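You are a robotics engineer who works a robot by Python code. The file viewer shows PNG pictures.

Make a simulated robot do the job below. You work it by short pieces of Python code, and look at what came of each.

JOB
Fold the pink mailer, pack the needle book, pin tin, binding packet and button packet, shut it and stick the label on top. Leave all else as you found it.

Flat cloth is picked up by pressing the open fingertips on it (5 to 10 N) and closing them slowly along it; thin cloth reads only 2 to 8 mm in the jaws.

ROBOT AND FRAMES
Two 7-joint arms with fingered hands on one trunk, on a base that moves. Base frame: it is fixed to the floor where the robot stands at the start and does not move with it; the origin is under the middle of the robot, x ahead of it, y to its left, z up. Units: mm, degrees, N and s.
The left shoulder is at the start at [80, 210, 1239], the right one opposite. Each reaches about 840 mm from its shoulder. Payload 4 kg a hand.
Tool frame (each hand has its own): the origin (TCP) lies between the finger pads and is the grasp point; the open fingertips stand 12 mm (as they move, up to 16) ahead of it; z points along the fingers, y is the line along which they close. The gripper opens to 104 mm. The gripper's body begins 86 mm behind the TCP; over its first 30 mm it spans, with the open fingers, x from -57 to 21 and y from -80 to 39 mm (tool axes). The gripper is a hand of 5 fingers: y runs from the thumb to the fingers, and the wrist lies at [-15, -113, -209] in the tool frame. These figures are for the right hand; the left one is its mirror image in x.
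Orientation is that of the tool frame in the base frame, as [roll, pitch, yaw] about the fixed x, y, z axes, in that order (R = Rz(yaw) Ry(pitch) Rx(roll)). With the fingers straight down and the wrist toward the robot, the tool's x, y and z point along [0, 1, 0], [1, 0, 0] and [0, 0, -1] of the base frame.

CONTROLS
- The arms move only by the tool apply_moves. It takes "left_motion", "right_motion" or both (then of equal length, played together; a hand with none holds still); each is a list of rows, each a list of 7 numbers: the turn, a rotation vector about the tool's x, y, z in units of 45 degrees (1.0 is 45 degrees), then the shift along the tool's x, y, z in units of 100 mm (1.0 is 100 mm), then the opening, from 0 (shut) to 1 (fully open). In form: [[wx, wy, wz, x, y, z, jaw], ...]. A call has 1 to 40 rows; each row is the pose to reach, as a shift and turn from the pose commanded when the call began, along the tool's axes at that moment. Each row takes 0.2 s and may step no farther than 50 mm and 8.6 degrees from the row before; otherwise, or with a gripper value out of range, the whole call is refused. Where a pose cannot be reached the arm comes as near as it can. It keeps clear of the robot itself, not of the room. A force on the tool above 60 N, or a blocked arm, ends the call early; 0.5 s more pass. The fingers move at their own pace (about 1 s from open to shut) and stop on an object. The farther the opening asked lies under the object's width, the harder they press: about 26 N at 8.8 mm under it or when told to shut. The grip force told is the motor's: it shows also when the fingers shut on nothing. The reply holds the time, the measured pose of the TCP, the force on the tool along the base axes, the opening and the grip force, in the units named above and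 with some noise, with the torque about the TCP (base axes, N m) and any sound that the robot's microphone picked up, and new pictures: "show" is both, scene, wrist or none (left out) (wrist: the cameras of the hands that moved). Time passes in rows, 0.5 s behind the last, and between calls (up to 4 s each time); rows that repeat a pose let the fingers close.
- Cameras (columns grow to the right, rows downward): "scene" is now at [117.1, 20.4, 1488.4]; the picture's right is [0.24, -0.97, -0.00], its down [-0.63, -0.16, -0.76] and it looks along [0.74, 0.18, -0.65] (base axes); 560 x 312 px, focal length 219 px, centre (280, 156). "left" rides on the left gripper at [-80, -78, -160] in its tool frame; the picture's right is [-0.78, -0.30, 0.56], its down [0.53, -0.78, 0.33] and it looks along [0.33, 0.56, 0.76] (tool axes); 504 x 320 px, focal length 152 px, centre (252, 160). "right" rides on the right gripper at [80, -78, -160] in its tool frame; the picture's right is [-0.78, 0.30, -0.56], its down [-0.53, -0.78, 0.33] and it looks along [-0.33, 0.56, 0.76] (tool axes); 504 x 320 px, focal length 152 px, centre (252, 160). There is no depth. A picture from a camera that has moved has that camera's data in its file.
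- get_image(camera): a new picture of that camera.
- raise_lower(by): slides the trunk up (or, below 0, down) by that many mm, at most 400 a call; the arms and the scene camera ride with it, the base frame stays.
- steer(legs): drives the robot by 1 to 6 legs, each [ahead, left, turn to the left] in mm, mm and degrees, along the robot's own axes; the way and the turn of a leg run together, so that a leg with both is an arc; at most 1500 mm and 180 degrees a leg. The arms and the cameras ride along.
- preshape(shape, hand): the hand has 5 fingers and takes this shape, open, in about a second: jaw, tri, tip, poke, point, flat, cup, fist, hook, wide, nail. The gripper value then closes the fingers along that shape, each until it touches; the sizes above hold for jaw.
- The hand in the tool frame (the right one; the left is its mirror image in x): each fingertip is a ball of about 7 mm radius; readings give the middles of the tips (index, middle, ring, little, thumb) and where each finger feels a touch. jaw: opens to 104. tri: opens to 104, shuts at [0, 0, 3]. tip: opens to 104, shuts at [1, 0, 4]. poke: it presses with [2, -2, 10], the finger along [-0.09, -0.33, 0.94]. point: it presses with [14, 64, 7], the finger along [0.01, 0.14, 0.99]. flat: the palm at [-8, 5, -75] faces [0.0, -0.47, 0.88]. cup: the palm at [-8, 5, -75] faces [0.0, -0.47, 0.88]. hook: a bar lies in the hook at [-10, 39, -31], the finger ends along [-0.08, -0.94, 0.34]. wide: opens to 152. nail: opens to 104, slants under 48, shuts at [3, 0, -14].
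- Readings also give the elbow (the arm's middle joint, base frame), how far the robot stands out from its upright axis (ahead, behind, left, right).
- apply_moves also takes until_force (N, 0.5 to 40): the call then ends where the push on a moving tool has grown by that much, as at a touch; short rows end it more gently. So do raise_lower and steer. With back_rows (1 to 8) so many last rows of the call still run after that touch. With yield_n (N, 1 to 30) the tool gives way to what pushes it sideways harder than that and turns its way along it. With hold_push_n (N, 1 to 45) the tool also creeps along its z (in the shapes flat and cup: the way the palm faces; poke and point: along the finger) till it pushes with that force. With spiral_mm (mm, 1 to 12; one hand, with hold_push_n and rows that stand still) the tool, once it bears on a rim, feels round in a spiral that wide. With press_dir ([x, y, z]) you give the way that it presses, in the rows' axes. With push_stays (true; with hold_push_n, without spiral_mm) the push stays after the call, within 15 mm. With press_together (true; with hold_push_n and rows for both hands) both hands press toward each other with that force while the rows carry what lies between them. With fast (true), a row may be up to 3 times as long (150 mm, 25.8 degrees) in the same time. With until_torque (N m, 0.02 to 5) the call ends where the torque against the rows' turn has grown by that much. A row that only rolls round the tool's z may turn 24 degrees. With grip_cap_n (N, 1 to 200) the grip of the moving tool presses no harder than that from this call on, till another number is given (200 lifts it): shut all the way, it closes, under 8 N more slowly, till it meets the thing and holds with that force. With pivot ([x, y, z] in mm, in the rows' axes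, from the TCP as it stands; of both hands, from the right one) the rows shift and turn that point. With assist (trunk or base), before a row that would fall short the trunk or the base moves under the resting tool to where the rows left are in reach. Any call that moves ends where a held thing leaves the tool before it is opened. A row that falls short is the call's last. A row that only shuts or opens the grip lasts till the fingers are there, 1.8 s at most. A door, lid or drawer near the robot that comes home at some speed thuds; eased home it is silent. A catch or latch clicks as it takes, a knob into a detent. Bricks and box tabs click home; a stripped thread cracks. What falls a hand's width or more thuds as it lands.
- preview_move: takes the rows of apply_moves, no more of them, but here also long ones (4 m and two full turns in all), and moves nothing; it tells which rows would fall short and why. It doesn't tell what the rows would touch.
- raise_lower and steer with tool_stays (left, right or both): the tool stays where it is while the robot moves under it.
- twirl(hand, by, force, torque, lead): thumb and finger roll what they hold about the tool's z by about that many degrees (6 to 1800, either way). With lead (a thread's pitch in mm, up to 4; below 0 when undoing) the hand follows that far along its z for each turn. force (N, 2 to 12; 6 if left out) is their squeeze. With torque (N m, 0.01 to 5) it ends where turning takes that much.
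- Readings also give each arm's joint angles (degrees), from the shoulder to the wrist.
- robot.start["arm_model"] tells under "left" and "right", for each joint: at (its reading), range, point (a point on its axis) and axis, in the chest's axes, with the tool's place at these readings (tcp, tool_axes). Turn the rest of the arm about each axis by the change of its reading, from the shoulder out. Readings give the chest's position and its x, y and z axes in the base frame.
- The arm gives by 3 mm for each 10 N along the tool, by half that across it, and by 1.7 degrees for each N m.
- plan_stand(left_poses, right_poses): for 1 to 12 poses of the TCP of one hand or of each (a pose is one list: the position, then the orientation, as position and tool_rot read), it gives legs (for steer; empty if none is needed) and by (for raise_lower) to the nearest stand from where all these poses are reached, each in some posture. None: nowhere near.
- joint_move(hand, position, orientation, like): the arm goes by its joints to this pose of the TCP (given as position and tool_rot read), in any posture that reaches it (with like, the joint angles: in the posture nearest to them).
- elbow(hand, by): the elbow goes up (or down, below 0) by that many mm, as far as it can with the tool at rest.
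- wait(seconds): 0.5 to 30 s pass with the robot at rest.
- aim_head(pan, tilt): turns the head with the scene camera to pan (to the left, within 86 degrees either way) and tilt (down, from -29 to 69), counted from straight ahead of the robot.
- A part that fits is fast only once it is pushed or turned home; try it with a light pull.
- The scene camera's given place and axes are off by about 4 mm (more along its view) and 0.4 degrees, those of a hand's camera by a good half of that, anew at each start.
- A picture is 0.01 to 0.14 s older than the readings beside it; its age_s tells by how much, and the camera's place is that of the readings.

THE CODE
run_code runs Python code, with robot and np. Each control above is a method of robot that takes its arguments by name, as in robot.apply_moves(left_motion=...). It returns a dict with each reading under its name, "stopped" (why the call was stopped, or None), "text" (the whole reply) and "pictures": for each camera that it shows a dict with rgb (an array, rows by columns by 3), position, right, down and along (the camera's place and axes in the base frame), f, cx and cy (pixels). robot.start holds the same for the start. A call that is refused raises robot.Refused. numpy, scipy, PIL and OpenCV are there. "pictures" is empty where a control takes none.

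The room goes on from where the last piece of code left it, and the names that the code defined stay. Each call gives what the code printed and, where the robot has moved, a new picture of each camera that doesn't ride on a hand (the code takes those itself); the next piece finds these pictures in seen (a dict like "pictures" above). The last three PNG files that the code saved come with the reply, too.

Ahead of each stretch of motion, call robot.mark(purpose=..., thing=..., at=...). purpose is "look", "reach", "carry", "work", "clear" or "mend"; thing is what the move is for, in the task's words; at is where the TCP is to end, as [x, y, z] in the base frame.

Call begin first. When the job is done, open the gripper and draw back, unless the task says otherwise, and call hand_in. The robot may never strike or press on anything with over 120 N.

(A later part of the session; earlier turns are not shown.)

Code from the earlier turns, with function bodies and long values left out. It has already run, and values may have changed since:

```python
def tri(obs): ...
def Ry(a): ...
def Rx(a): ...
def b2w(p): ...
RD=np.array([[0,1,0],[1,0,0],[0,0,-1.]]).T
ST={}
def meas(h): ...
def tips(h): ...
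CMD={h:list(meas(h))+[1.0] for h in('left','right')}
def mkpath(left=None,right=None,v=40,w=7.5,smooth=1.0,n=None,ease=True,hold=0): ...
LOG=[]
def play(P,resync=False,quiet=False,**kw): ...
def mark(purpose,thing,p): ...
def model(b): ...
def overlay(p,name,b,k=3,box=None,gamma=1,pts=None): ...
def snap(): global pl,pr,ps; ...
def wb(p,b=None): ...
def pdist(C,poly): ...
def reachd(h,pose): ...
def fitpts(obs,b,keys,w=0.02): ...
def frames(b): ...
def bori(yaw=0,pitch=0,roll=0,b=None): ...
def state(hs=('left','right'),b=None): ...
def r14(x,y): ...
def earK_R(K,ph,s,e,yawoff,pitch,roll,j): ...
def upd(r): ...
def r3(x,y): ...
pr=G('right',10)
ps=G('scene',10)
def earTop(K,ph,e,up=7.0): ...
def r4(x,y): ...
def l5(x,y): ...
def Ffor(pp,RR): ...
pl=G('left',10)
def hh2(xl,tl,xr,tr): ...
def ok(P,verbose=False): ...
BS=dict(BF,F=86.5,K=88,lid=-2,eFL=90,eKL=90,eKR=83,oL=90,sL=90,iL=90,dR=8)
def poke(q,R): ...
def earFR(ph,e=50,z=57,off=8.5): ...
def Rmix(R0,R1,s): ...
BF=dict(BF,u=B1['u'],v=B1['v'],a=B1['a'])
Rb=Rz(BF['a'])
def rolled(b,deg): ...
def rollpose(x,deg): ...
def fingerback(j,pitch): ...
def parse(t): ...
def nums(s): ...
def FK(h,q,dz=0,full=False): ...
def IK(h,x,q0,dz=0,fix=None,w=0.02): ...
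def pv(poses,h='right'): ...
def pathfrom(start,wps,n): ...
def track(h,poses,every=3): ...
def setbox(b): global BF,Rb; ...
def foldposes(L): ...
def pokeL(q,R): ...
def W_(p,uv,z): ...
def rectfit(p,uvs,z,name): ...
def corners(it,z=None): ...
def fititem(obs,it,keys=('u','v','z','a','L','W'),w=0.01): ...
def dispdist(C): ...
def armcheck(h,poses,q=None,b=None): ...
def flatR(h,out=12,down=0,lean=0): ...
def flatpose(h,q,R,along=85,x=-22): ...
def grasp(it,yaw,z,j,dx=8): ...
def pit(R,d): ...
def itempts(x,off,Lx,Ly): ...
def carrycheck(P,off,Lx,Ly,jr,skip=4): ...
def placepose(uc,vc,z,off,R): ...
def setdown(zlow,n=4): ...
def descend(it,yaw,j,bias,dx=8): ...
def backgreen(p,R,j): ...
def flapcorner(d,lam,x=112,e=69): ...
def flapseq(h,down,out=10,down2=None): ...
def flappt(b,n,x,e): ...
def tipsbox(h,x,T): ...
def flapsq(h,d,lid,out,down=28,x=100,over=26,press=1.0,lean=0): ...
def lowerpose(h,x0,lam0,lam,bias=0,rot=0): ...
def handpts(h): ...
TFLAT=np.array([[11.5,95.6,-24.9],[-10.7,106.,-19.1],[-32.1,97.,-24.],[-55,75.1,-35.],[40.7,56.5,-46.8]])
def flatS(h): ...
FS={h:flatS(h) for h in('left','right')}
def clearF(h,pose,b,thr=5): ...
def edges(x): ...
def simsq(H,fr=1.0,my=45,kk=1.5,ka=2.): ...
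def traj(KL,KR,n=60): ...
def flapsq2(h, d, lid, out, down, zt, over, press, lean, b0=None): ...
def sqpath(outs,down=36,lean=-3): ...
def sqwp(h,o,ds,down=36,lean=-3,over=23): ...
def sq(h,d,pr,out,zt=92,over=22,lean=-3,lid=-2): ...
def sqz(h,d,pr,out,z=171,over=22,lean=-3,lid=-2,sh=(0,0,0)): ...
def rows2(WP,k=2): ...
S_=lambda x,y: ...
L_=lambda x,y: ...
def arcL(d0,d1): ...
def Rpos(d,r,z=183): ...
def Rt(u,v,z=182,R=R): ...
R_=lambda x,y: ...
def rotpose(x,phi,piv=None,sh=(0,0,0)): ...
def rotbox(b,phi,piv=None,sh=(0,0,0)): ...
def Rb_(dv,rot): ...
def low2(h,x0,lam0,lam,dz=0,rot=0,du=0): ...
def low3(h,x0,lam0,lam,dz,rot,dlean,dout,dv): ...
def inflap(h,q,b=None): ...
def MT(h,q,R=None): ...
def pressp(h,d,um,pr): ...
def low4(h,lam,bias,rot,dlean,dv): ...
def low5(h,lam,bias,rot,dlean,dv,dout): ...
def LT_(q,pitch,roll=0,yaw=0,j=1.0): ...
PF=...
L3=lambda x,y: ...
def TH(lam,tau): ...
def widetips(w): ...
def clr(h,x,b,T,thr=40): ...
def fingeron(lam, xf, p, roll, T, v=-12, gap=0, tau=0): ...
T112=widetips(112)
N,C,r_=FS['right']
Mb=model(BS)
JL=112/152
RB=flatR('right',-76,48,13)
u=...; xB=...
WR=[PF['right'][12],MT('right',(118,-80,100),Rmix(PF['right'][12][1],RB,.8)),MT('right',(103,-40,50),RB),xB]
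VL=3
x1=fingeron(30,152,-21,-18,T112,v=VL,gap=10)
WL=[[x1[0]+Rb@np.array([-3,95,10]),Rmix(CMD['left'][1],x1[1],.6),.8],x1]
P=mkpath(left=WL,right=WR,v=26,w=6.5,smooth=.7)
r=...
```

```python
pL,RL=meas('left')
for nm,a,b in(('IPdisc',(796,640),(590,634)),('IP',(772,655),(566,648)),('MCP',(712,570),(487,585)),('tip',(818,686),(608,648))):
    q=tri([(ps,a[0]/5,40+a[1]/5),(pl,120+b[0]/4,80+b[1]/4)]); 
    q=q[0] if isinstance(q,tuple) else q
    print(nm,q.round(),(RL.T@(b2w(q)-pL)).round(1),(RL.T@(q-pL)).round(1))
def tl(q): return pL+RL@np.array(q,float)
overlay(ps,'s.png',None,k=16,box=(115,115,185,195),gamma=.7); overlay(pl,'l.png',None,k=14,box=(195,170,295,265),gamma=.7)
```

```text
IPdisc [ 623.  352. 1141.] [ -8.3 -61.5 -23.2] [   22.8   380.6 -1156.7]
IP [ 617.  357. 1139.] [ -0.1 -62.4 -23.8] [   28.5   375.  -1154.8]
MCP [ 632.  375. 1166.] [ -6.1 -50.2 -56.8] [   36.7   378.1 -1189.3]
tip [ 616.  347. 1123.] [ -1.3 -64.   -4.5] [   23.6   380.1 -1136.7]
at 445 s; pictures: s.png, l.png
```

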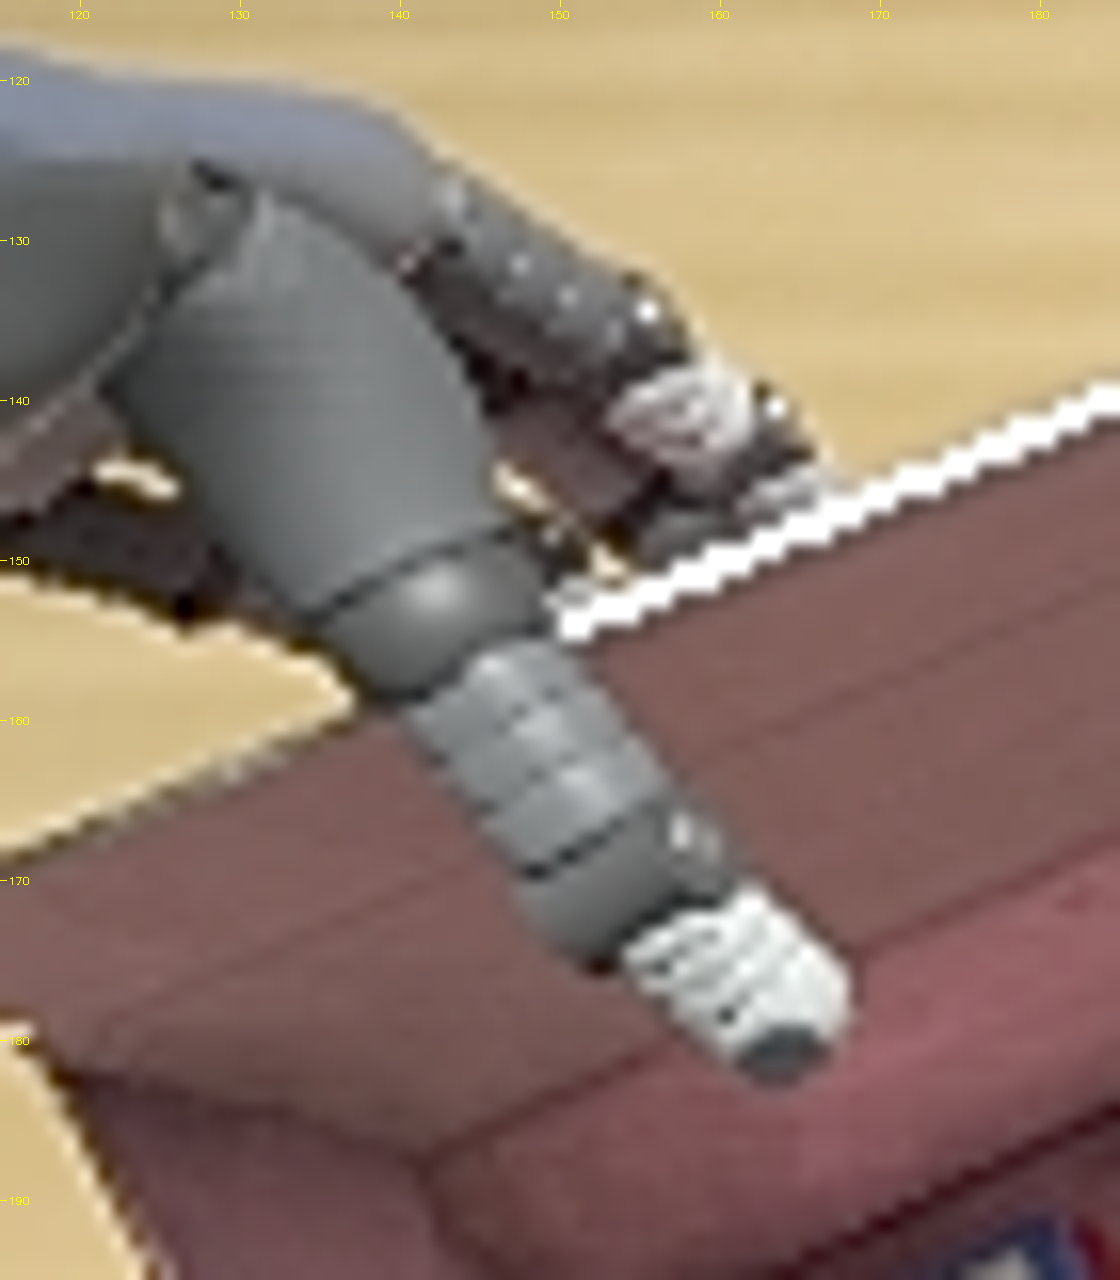

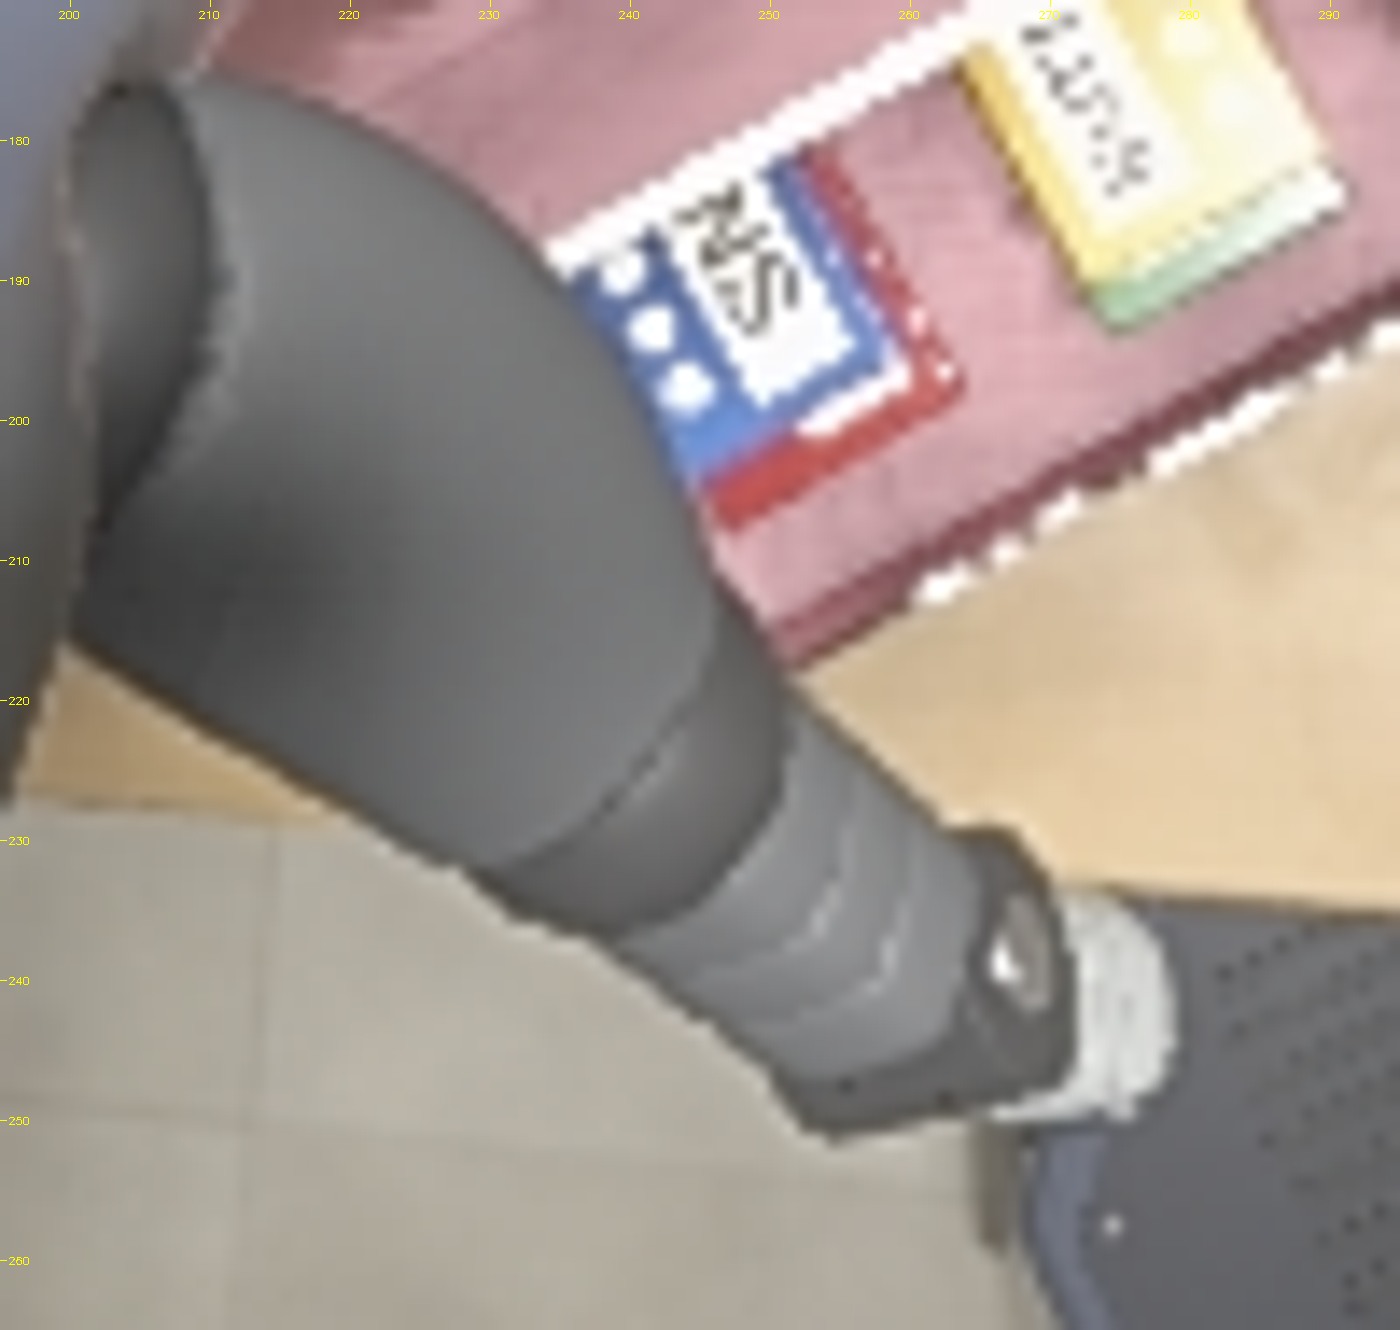

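```python
TL=np.array([[-5.5,63.2,.5],[10.5,63.4,2.],[26.1,64.2,-1.6],[42.9,60.9,-22.],[-.3,-63.9,-.8]])  # left-hand tips at 113 mm
def thumbline(w=113):
    f=(113-w)/17.
    tip=np.array([0,-63.9+8.5*f,-.8+3*f]); IP=np.array([0,-62.4+4*f,-23.8+3*f]); MCP=np.array([-6,-50.2+2.5*f,-56.8+1*f]); B=np.array([-10,-25,-100.])
    C=[];r=[]
    for a,b,ra,rb in((tip,IP,7.3,8),(IP,MCP,8.3,9),(MCP,B,11,16)):
        for s in np.linspace(0,1,14): C.append(a+(b-a)*s); r.append(ra+(rb-ra)*s)
    return np.array(C),np.array(r)
def ftips(w=113):
    f=(113-w)/17.; return TL[:4]+f*np.array([0,-8.5,2.5])
def lidgap(x,lam,w=113):
    o,ea,ee,nn=frames(dict(BS,lid=lam))['lid']; Q=x[0]+ftips(w)@x[1].T-o; d=Q@-nn; k=d.argmin(); return d[k]-7.8,Q[k]@ee
def Tpt(lam,tau,v=0,s=73):
    o,ea,ee,nn=frames(dict(BS,lid=lam,tuck=tau))['tuck']; return o+s*ee+v*ea
def edgepose(lam,tau,gap,press=0,zT=-14,w=113,roll=-18,v=0,fdir=None):
    C,r=thumbline(w); k=np.abs(C[:28,2]-zT).argmin(); loc=C[k]+[0,r[k]+.7,0]
    for p in np.arange(-45,40,.1):
        R=bori(0,p,roll); x=[Tpt(lam,tau,v)-R@loc,R,w/152]
        if lidgap(x,lam,w)[0]>=gap: break
    a=np.radians(lam+3 if fdir is None else fdir); x[0]=x[0]+press*(Rb@np.array([np.sin(a),0,-np.cos(a)]))
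    return x,p
def thumbclear(x,b,w=113):
    C,r=thumbline(w); Cw=x[0]+C@x[1].T; out={}
    for k in('tuck','lid','front'):
        d=pdist(Cw,model(b)[k])-1-r; out[k]=(round(float(d.min()),1),round(float(C[d.argmin(),2])))
    return out
for lam,tau in((49,0),(49,5),(49,15),(48,25),(47,35),(46,50),(46,70),(47,90)):
    x,p=edgepose(lam,tau,0); print(lam,tau,round(p,1),wb(x[0],BF).round(1),np.round(lidgap(x,lam),1),thumbclear(x,dict(BS,lid=lam,tuck=tau)))
Tc=TL*[-1,1,1]
xa=fingeron(35,135,-24,-18,Tc,v=VL-3,gap=-1); xb=fingeron(43,112,-28,-18,Tc,v=VL-3,gap=-1.5)
xc=edgepose(49,0,-2,-3)[0]; xd=edgepose(49,0,-2,2)[0]
for x in(xa,xb): x[2]=JL
for x in(xc,xd): x[2]=JL
for x,l in((xa,35),(xb,43),(xc,49),(xd,49)): print(l,wb(x[0],BF).round(1),np.round(lidgap(x,l),1),thumbclear(x,dict(BS,lid=l)))
P=mkpath(left=[xa,xb,xc],v=11,w=4,smooth=.6); P['left']+=[[(xc[0]+xd[0])/2,xd[1],JL],xd]; track('left',P['left'],3); print(len(P['left']),ok(P,True))
print([hh2(a,Tc,CMD['right'],TFLAT) for a in P['left'][::3]])
```

```text
49 0 -31.0 [-46.3 -12.2 188.8] [  0.1 102.4] {'tuck': (-0.5, -15), 'lid': (72.3, -10), 'front': (136.3, -1)}
49 5 -27.8 [-48.2 -11.5 186.1] [  0.2 102.6] {'tuck': (-0.4, -15), 'lid': (72.5, -11), 'front': (131.3, -1)}
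49 15 -21.5 [-51.1 -10.  179.9] [ 0.1 99.5] {'tuck': (-0.4, -15), 'lid': (71.7, -36), 'front': (120.5, -1)}
48 25 -16.3 [-51.   -8.7 175.3] [ 0.1 98.7] {'tuck': (-0.4, -15), 'lid': (70.2, -60), 'front': (111.5, -1)}
47 35 -11.4 [-49.7  -7.3 170.1] [ 0.1 97. ] {'tuck': (-0.3, -15), 'lid': (67.0, -63), 'front': (101.7, -1)}
46 50 -4.3 [-45.9  -5.3 160.4] [ 0.  92.2] {'tuck': (-0.3, -15), 'lid': (61.0, -70), 'front': (84.6, -1)}
46 70 3.9 [-37.5  -2.9 143.3] [ 0.  80.5] {'tuck': (-0.3, -13), 'lid': (49.3, -77), 'front': (57.6, -1)}
47 90 8.2 [-23.3  -1.6 123.8] [ 0.1 60.2] {'tuck': (-0.3, -13), 'lid': (29.9, -87), 'front': (30.7, -1)}
35 [-48.7  -1.5 224. ] [ -0.5 135. ] {'tuck': (29.4, -63), 'lid': (102.2, -67), 'front': (165.3, -1)}
43 [-47.1  -0.2 199.5] [ -1. 112.] {'tuck': (8.1, -36), 'lid': (81.0, -36), 'front': (144.3, -1)}
49 [-49.3 -12.4 190. ] [ -2.1 105.3] {'tuck': (2.5, -15), 'lid': (75.4, -10), 'front': (138.7, -1)}
49 [-45.4 -12.4 186.9] [ -1.8 100.3] {'tuck': (-2.5, -15), 'lid': (70.4, -10), 'front': (135.1, -1)}
   0 [  25.   75.  -58.   98.   70. -101.   65.] 0.0 elb [-255.  330.  296.]
   3 [  26.   71.  -60.   97.   70. -100.   63.] 0.0 elb [-261.  331.  280.]
   6 [ 24.  69. -61.  92.  72. -99.  60.] 0.0 elb [-261.  321.  270.]
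   9 [ 23.  69. -62.  90.  72. -99.  59.] 0.0 elb [-259.  317.  269.]
every row is in reach
10 True
[(93, 'indextip', 'thumb'), (77, 'indextip', 'thumb'), (60, 'indextip', 'thumb'), (53, 'indextip', 'thumb')]
at 445 s; pictures: scene
```

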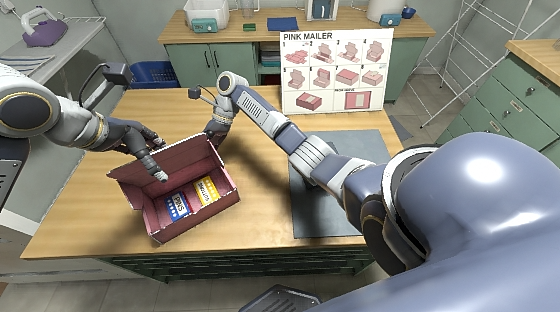

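```python
def bori2(p,roll): return Rb@Ry(-p)@Rx(roll)@RD
def edgepose(lam,tau,gap,press=0,zT=-14,w=113,roll=-17,v=0,fdir=None):
    C,r=thumbline(w); k=np.abs(C[:28,2]-zT).argmin(); loc=C[k]+[0,r[k]+.7,0]
    for p in np.arange(-45,40,.1):
        R=bori2(p,roll); x=[Tpt(lam,tau,v)-R@loc,R,(w-1)/152]
        if lidgap(x,lam,w)[0]>=gap: break
    a=np.radians(lam+3 if fdir is None else fdir); x[0]=x[0]+press*(Rb@np.array([np.sin(a),0,-np.cos(a)]))
    return x,p
def fingpose(lam,xf,p,gap,w=113,roll=-17,vt=-4.3):
    R=bori2(p,roll); o,ea,ee,nn=frames(dict(BS,lid=lam))['lid']; x=[o+xf*ee-R@ftips(w)[1],R,(w-1)/152]
    g,_=lidgap(x,lam,w); x[0]=x[0]-nn*(gap-g); x[0]=x[0]+ea*(vt-wb(x[0],BF)[1]); return x
xa=fingpose(35,135,-24.5,-1,vt=-2); xb=fingpose(43,113,-29,-1.5); xc=edgepose(49,0,-2,-3)[0]; xd,p=edgepose(49,0,-2,2); print(p)
for x,l in((xa,35),(xb,43),(xc,49),(xd,49)): print(l,wb(x[0],BF).round(1),np.round(lidgap(x,l),1),thumbclear(x,dict(BS,lid=l)))
P=mkpath(left=[xa,xb,xc],v=11,w=4,smooth=.6); P['left']+=[[(xc[0]+xd[0])/2,xd[1],xd[2]],xd]
if ok(P):
    mark('work','lid and tuck flap of the pink mailer',xd[0])
    r=play(P); state(); b=dict(BS,lid=49); print(ST['left_touch'])
    snap(); overlay(ps,'s.png',b,k=5,box=(0,60,330,290)); overlay(pl,'l.png',b,k=4,box=(120,80,420,320),gamma=.7); overlay(pr,'r.png',b,k=3,gamma=.9)
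```

```text
-30.19999999999979
35 [-47.2  -2.  225.3] [ -1.  133.7] {'tuck': (30.6, -60), 'lid': (103.3, -67), 'front': (168.3, -1)}
43 [-45.5  -4.3 202.3] [ -1.5 111.9] {'tuck': (10.4, -31), 'lid': (83.2, -10), 'front': (149.3, -1)}
49 [-47.8  -3.9 189.8] [ -2.  103.8] {'tuck': (2.7, -13), 'lid': (75.2, -6), 'front': (138.3, -1)}
49 [-43.8  -3.9 186.7] [-1.7 98.8] {'tuck': (-2.3, -15), 'lid': (70.2, -6), 'front': (134.7, -1)}
t 447.6 stopped: None
  left p [-137.8    7.8  190.6] err [-0.9 -0.4  2.4] aerr 0.8 F [-4.2 -0.3  6.5] T [ 0.03 -0.17 -0.02] w 113.2 g 0.2 q [ 25.  72. -65.  94.  71. -98.  71.] elb [-259.  328.  286.]
  right p [-83.8 -66.6 105. ] err [-1.4  0.3 -0.3] aerr 0.2 F [0.5 0.6 0.4] T [-0.03 -0.02 -0.02] w 0.1 g 0.1 q [  11.   56.  -30.   46.   68. -105.   11.] elb [-272. -279.  204.]
  > left_touch: [-, [15.6, 66.1, 8.5], [29.5, 63.8, 3.8], -, [0.7, -56.9, -19.5]]
  > left joints allow a turn about the tool's z of: [140.0, -100.0]
left tips [[10.9, -9.5, 159.0], [7.6, 6.0, 154.9], [6.9, 22.7, 153.0], [12.4, 43.4, 166.4], [-102.0, -4.4, 224.4]] 
   touch [None, [6.6, 8.3, 145.5], [4.7, 22.9, 147.0], None, [-85.2, 2.2, 233.1]] Fbox [-4.2 -0.2  6.5]
right tips [[85.3, -27.4, 66.8], [84.6, -37.8, 43.5], [87.7, -61.3, 35.8], [84.2, -93.6, 40.2], [77.6, -35.6, 119.3]] 
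   touch [None, None, None, None, None] Fbox [0.6 0.6 0.4]
[None, [15.6, 66.1, 8.5], [29.5, 63.8, 3.8], None, [0.7, -56.9, -19.5]]
at 448 s; pictures: scene, s.png, l.png, r.png
```

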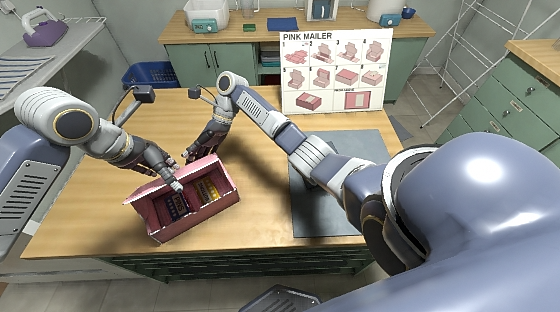

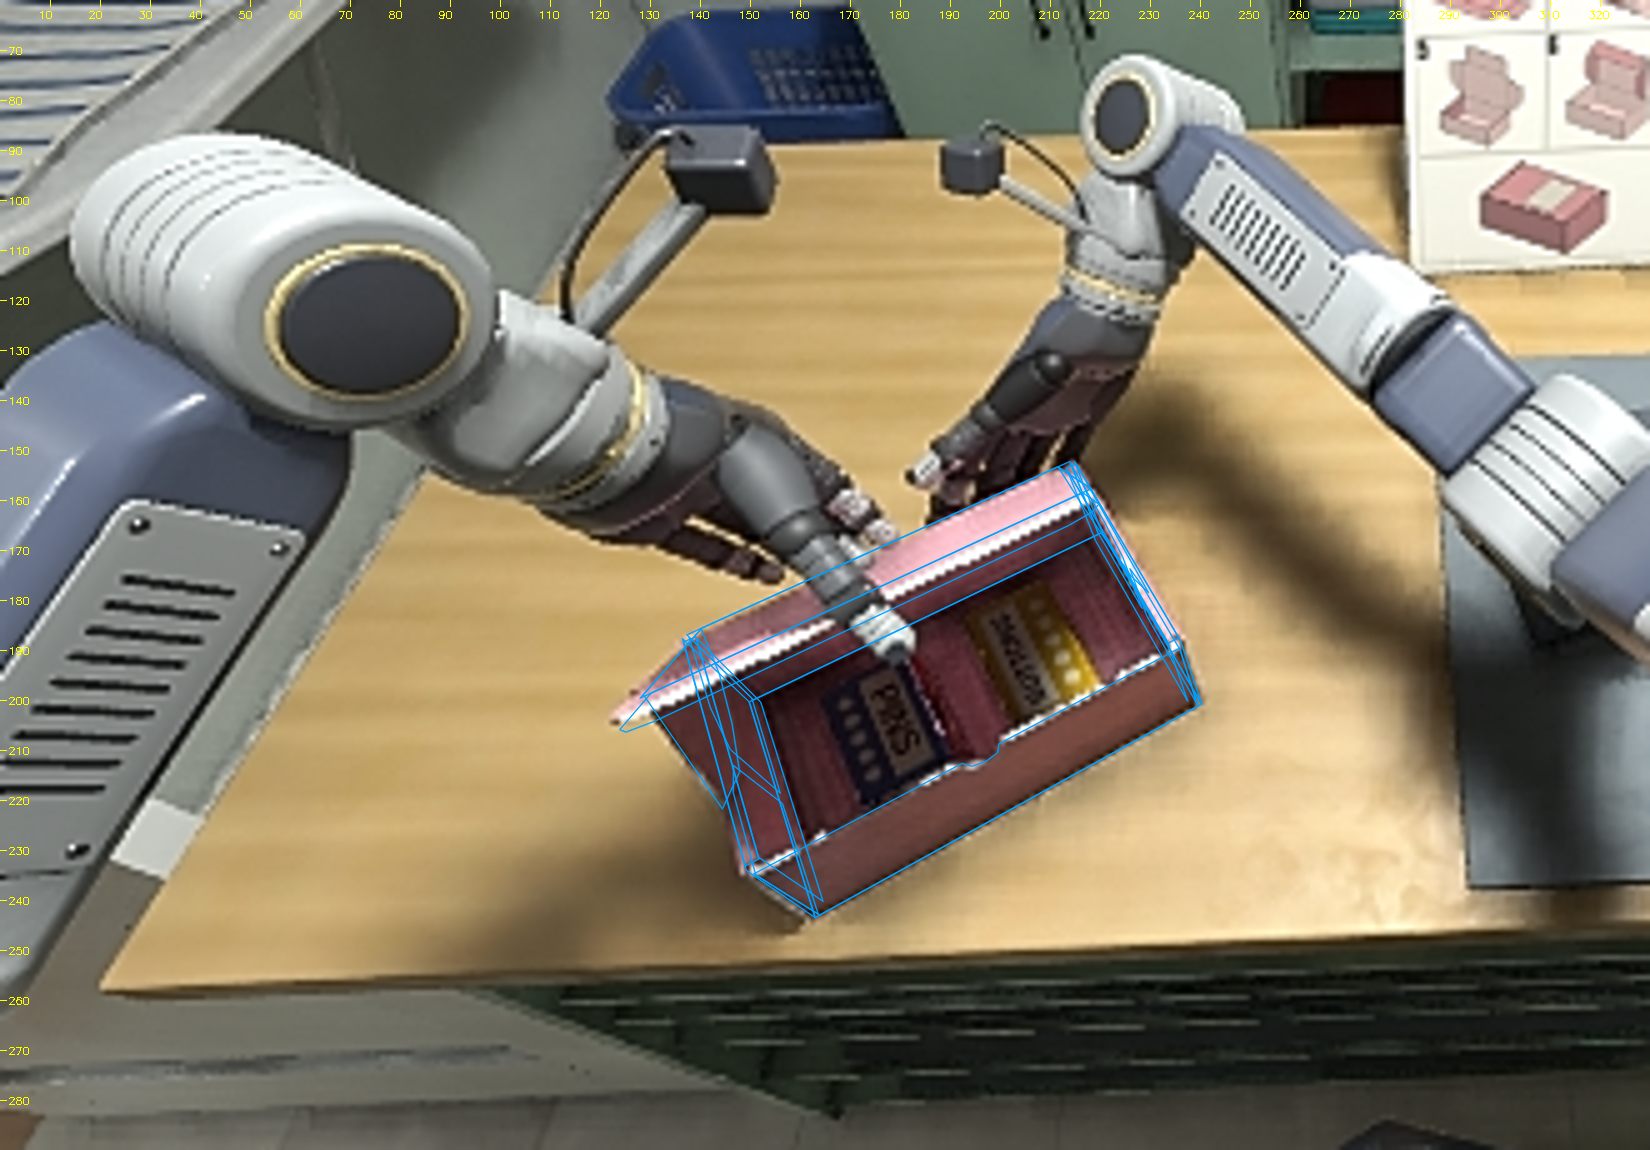

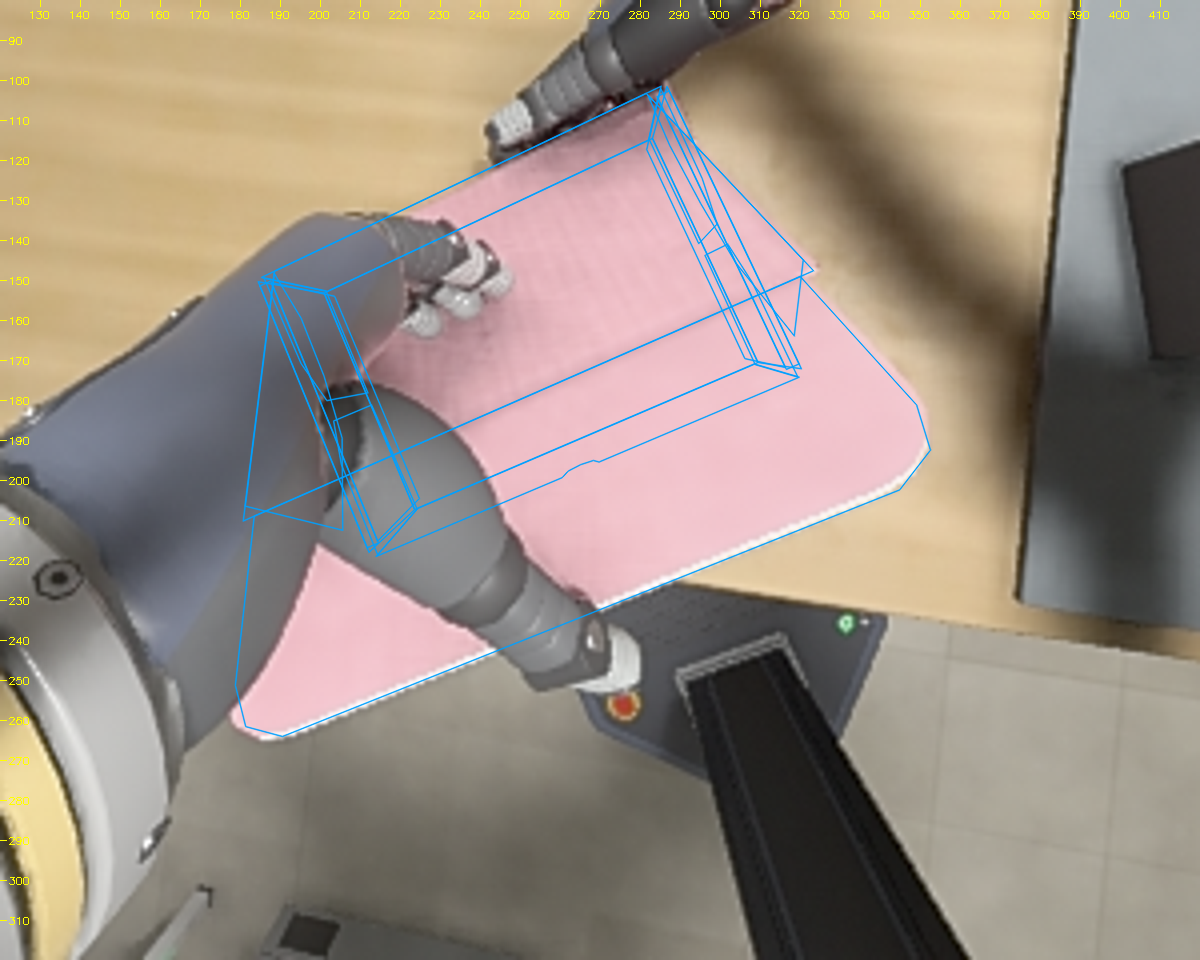

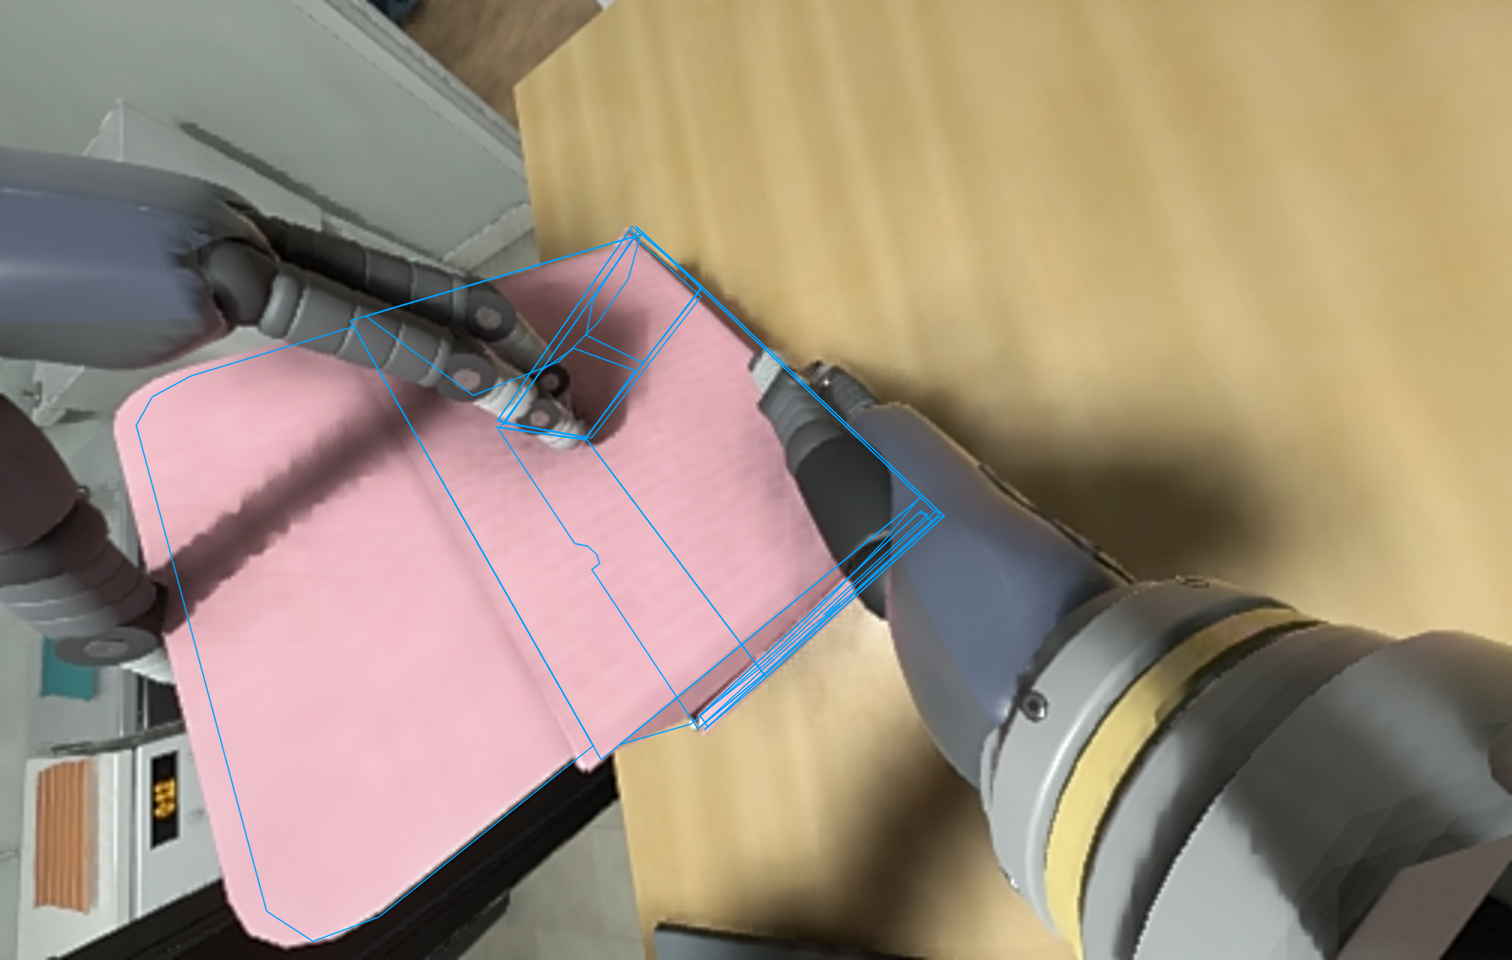

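```python
SL=76.
def edgepose(lam,tau,gap,press=0,zT=-19,w=113,roll=-17,v=1,fdir=None):
    C,r=thumbline(w); k=np.abs(C[:28,2]-zT).argmin(); loc=C[k]+[0,r[k]-.8,0]
    for p in np.arange(-45,40,.1):
        R=bori2(p,roll); x=[Tpt(lam,tau,v,SL)-R@loc,R,(w-1)/152]
        if lidgap(x,lam,w)[0]>=gap: break
    a=np.radians(lam-8 if fdir is None else fdir); x[0]=x[0]+press*(Rb@np.array([np.sin(a),0,-np.cos(a)]))
    return x,p
x,p=edgepose(48.2,-4,-.5,4); print(p,wb(x[0],BF).round(1),wb(CMD['left'][0],BF).round(1))
WP=[]
for lam,tau,gap,pr in((48.5,2,0,3.5),(48.5,9,.5,4),(48,17,.5,5),(47.5,28,.5,4.5),(47,41,.5,3)):
    x,p=edgepose(lam,tau,gap,pr); WP.append(x); print(lam,tau,round(p,1),wb(x[0],BF).round(1),np.round(lidgap(x,lam),1))
P=rows2({'left':WP})
if ok(P):
    mark('work','tuck flap of the pink mailer',WP[-1][0])
    r=play(P); state(); b=dict(BS,lid=47,tuck=41); print(ST['left_touch'])
    snap(); overlay(ps,'s.png',b,k=5,box=(0,60,330,290)); overlay(pl,'l.png',b,k=4,box=(120,80,420,320),gamma=.7); overlay(pr,'r.png',b,k=3,gamma=.9)
```

```text
-30.599999999999795 [-41.2  -4.4 187.8] [-43.8  -3.9 186.7]
48.5 2 -26.3 [-44.7  -4.4 184.6] [-0.3 98.7]
48.5 9 -21.7 [-46.8  -4.4 180.4] [ 0.2 98.6]
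48 17 -17.3 [-47.5  -4.4 175.5] [-0.1 97.4]
47.5 28 -11.1 [-48.6  -4.4 169.1] [ 0.1 96.7]
47 41 -4.3 [-48.4  -4.4 161.1] [ 0.3 94.9]
t 450.1 stopped: None
  left p [-144.     7.   164.8] err [-2.5 -0.5  2.2] aerr 0.4 F [-9.8  2.9  7.3] T [-0.07  0.17 -0.16] w 113.1 g 0.1 q [ 33.  65. -78. 116.  43. -87.  79.] elb [-292.  361.  258.]
  right p [-78.6 -68.  105. ] err [ 3.7 -1.1 -0.3] aerr 0.9 F [ 7.  -1.  -1.2] T [-0.15 -0.26 -0.29] w 0.1 g 0.0 q [  11.   56.  -30.   46.   68. -104.   11.] elb [-272. -280.  207.]
  > left_touch: [-, -, -, -, [0.0, -55.5, -20.2]]
  > right_touch: [[11.3, 95.3, -23.1], [-9.8, 102.6, -14.8], -, [-54.9, 73.9, -33.8], -]
  > left joints allow a turn about the tool's z of: [230.0, -100.0]
left tips [[12.2, -10.4, 159.6], [11.0, 5.1, 154.4], [11.2, 21.7, 152.3], [10.5, 42.5, 166.8], [-117.5, -2.9, 169.9]] 
   touch [None, None, None, None, [-104.8, 1.3, 186.8]] Fbox [-9.8  3.1  7.3]
right tips [[94.2, -31.2, 66.8], [95.8, -40.7, 44.2], [94.8, -63.5, 36.9], [92.8, -97.1, 42.1], [83.1, -38.0, 120.1]] 
   touch [[89.6, -30.7, 66.8], [88.4, -39.7, 44.8], None, [87.4, -96.4, 41.4], None] Fbox [ 7.  -1.1 -1.2]
[None, None, None, None, [0.0, -55.5, -20.2]]
at 450 s; pictures: scene, s.png, l.png, r.png
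```

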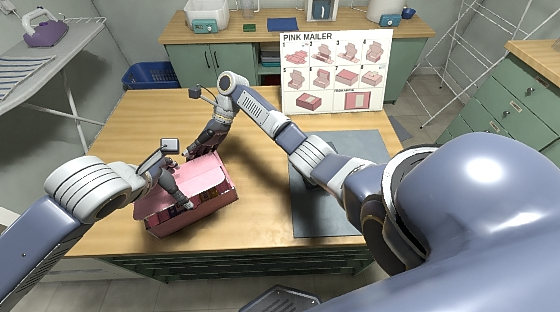

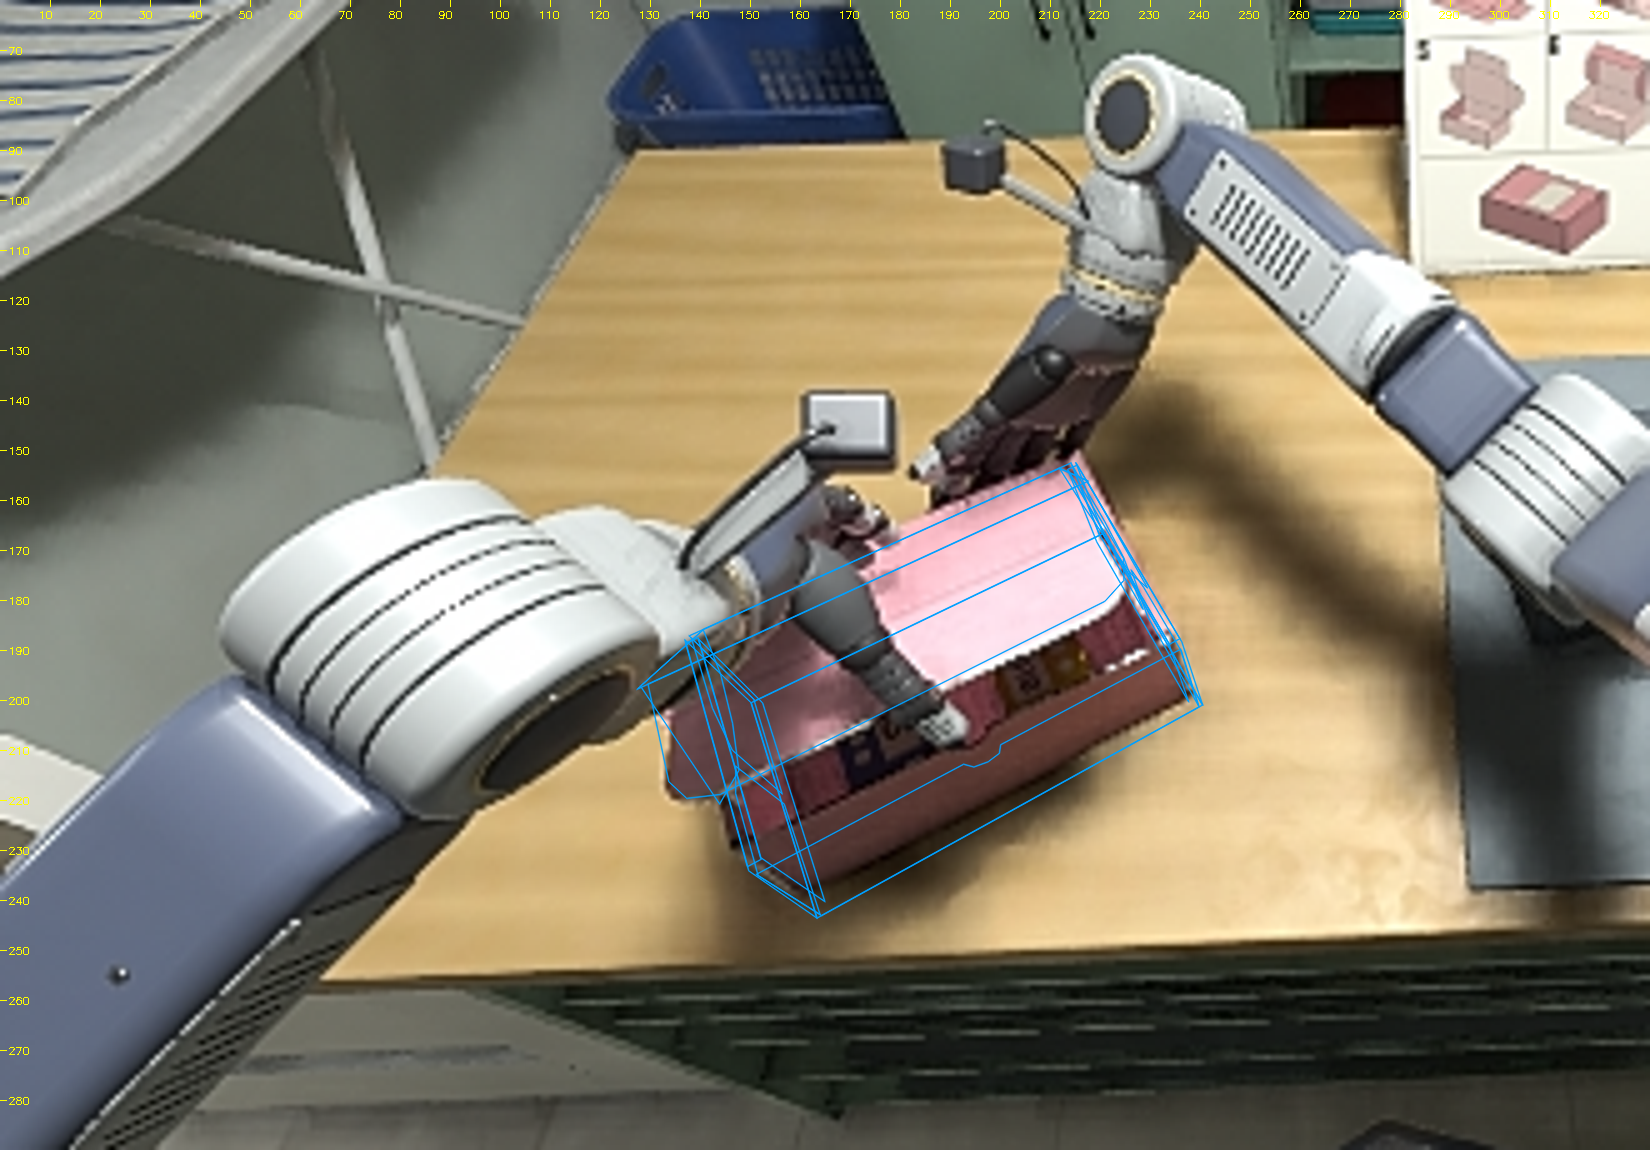

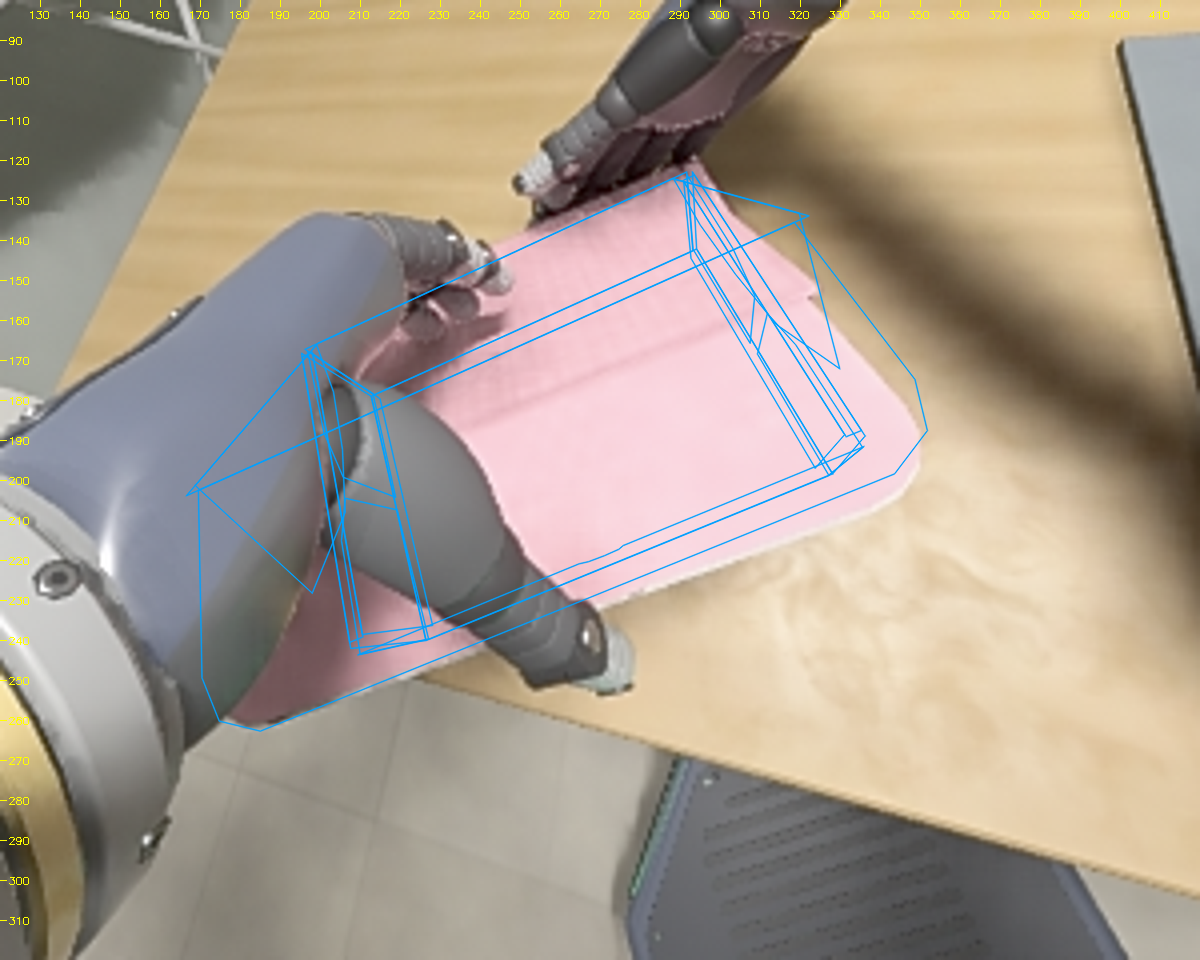

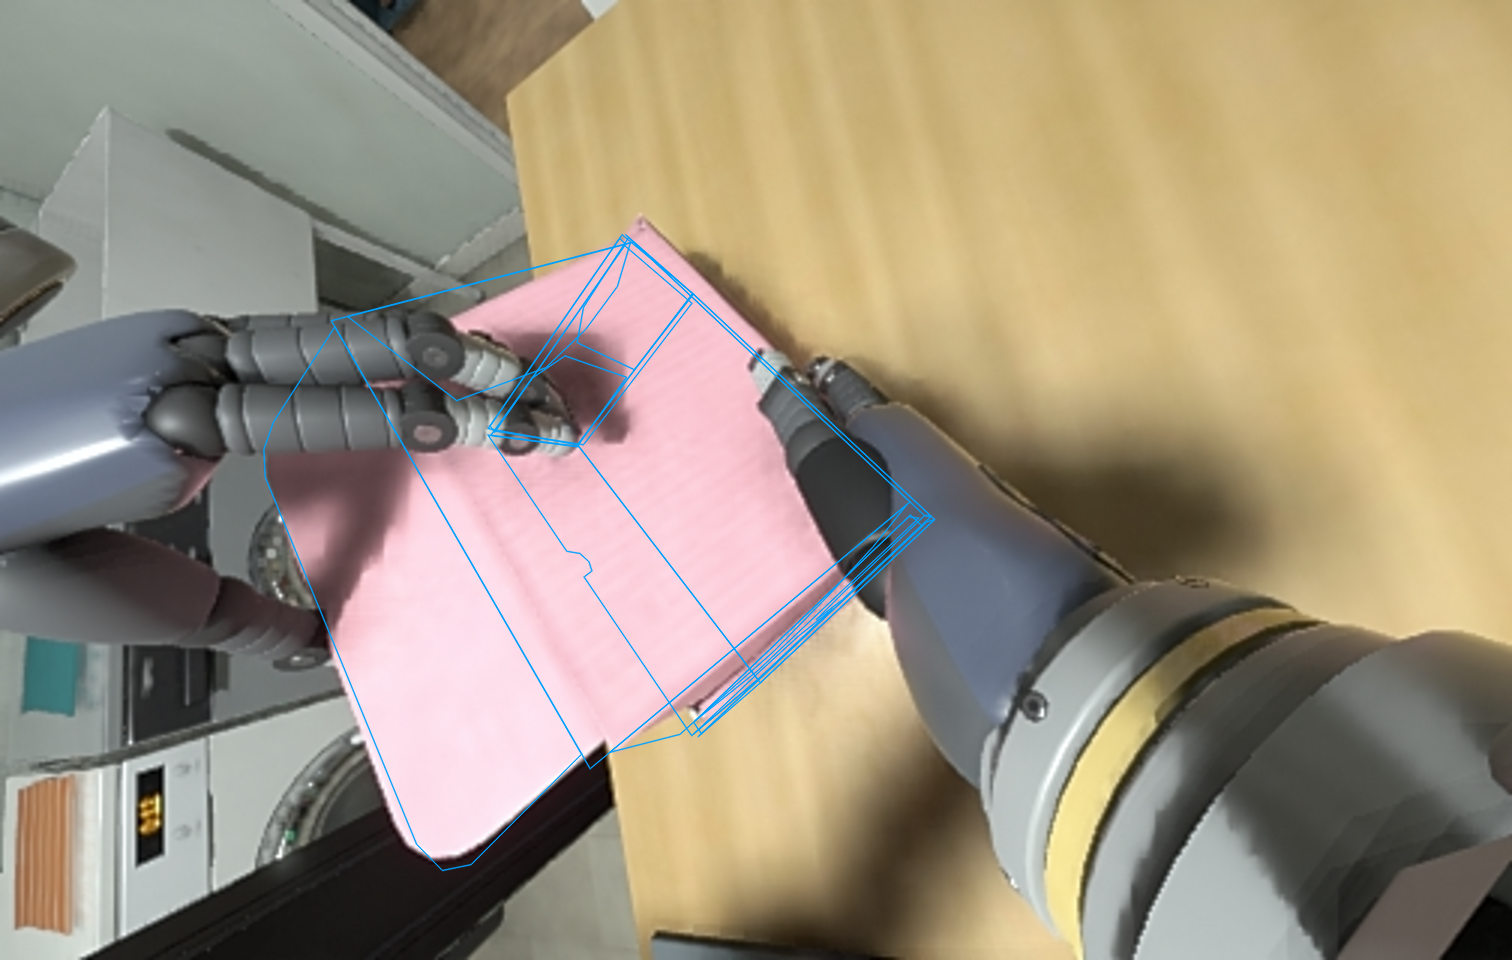

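```python
S2=lambda x,y:(x/5,60+y/5); L2=lambda x,y:(120+x/4,80+y/4)
obs=[(ps,'bottom',3,S2(806,888)),(ps,'front',2,S2(731,843)),(ps,'bottom',0,S2(1190,692)),(ps,'lid',0,S2(1075,455)),(ps,'lid',2,S2(664,710)),
(pl,'lid',1,L2(818,296)),(pl,'lid',0,L2(692,163)),(pr,'lid',3,L3(638,222)),(pr,'lid',1,L3(614,754)),(pr,'front',8,L3(693,713))]
b11=fitpts(obs,dict(BS,lid=54,tuck=18),['u','v','a','lid','ry','z'])
b11=fitpts(obs,dict(BS,lid=54,tuck=18),['u','v','a','lid'])
pL,RL=meas('left'); Tw=pL+RL@np.array(ST['left_touch'][4]); o,ea,ee,nn=frames(b11)['tuck']; o2,_,el,nl=frames(b11)['lid']
print('tau',np.degrees(np.arctan2((Tw-o)@nl,(Tw-o)@el)),np.hypot((Tw-o)@nl,(Tw-o)@el))
b11['tuck']=float(np.degrees(np.arctan2((Tw-o)@nl,(Tw-o)@el)))
overlay(ps,'s.png',b11,k=8,box=(110,130,260,255)); overlay(pl,'l.png',b11,k=4,box=(120,80,420,320),gamma=1.5); overlay(pr,'r.png',b11,k=3,gamma=1.5)
```

```text
{'u': -79.0, 'v': 10.9, 'a': -3.0, 'lid': 57.9, 'ry': -1.6, 'z': 1.3} res [-0.8 -0.3  2.1  0.3  0.6  1.9 -1.7  0.3 -0.3  0.8  0.5 -0.2 -2.7  0.3  6.9 -1.4 -0.3 -0.2  0.3  2.8]
{'u': -81.4, 'v': 10.7, 'a': -3.2, 'lid': 58.8} res [-0.9  0.1  1.7 -0.1  0.9  2.2 -1.4  0.7 -0.1  0.4  0.5 -0.5 -2.3  1.   7.8 -0.5  0.4 -0.4 -0.7  3.8]
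tau 9.121592837957735 75.04002129663273
at 450 s; pictures: s.png, l.png, r.png
```

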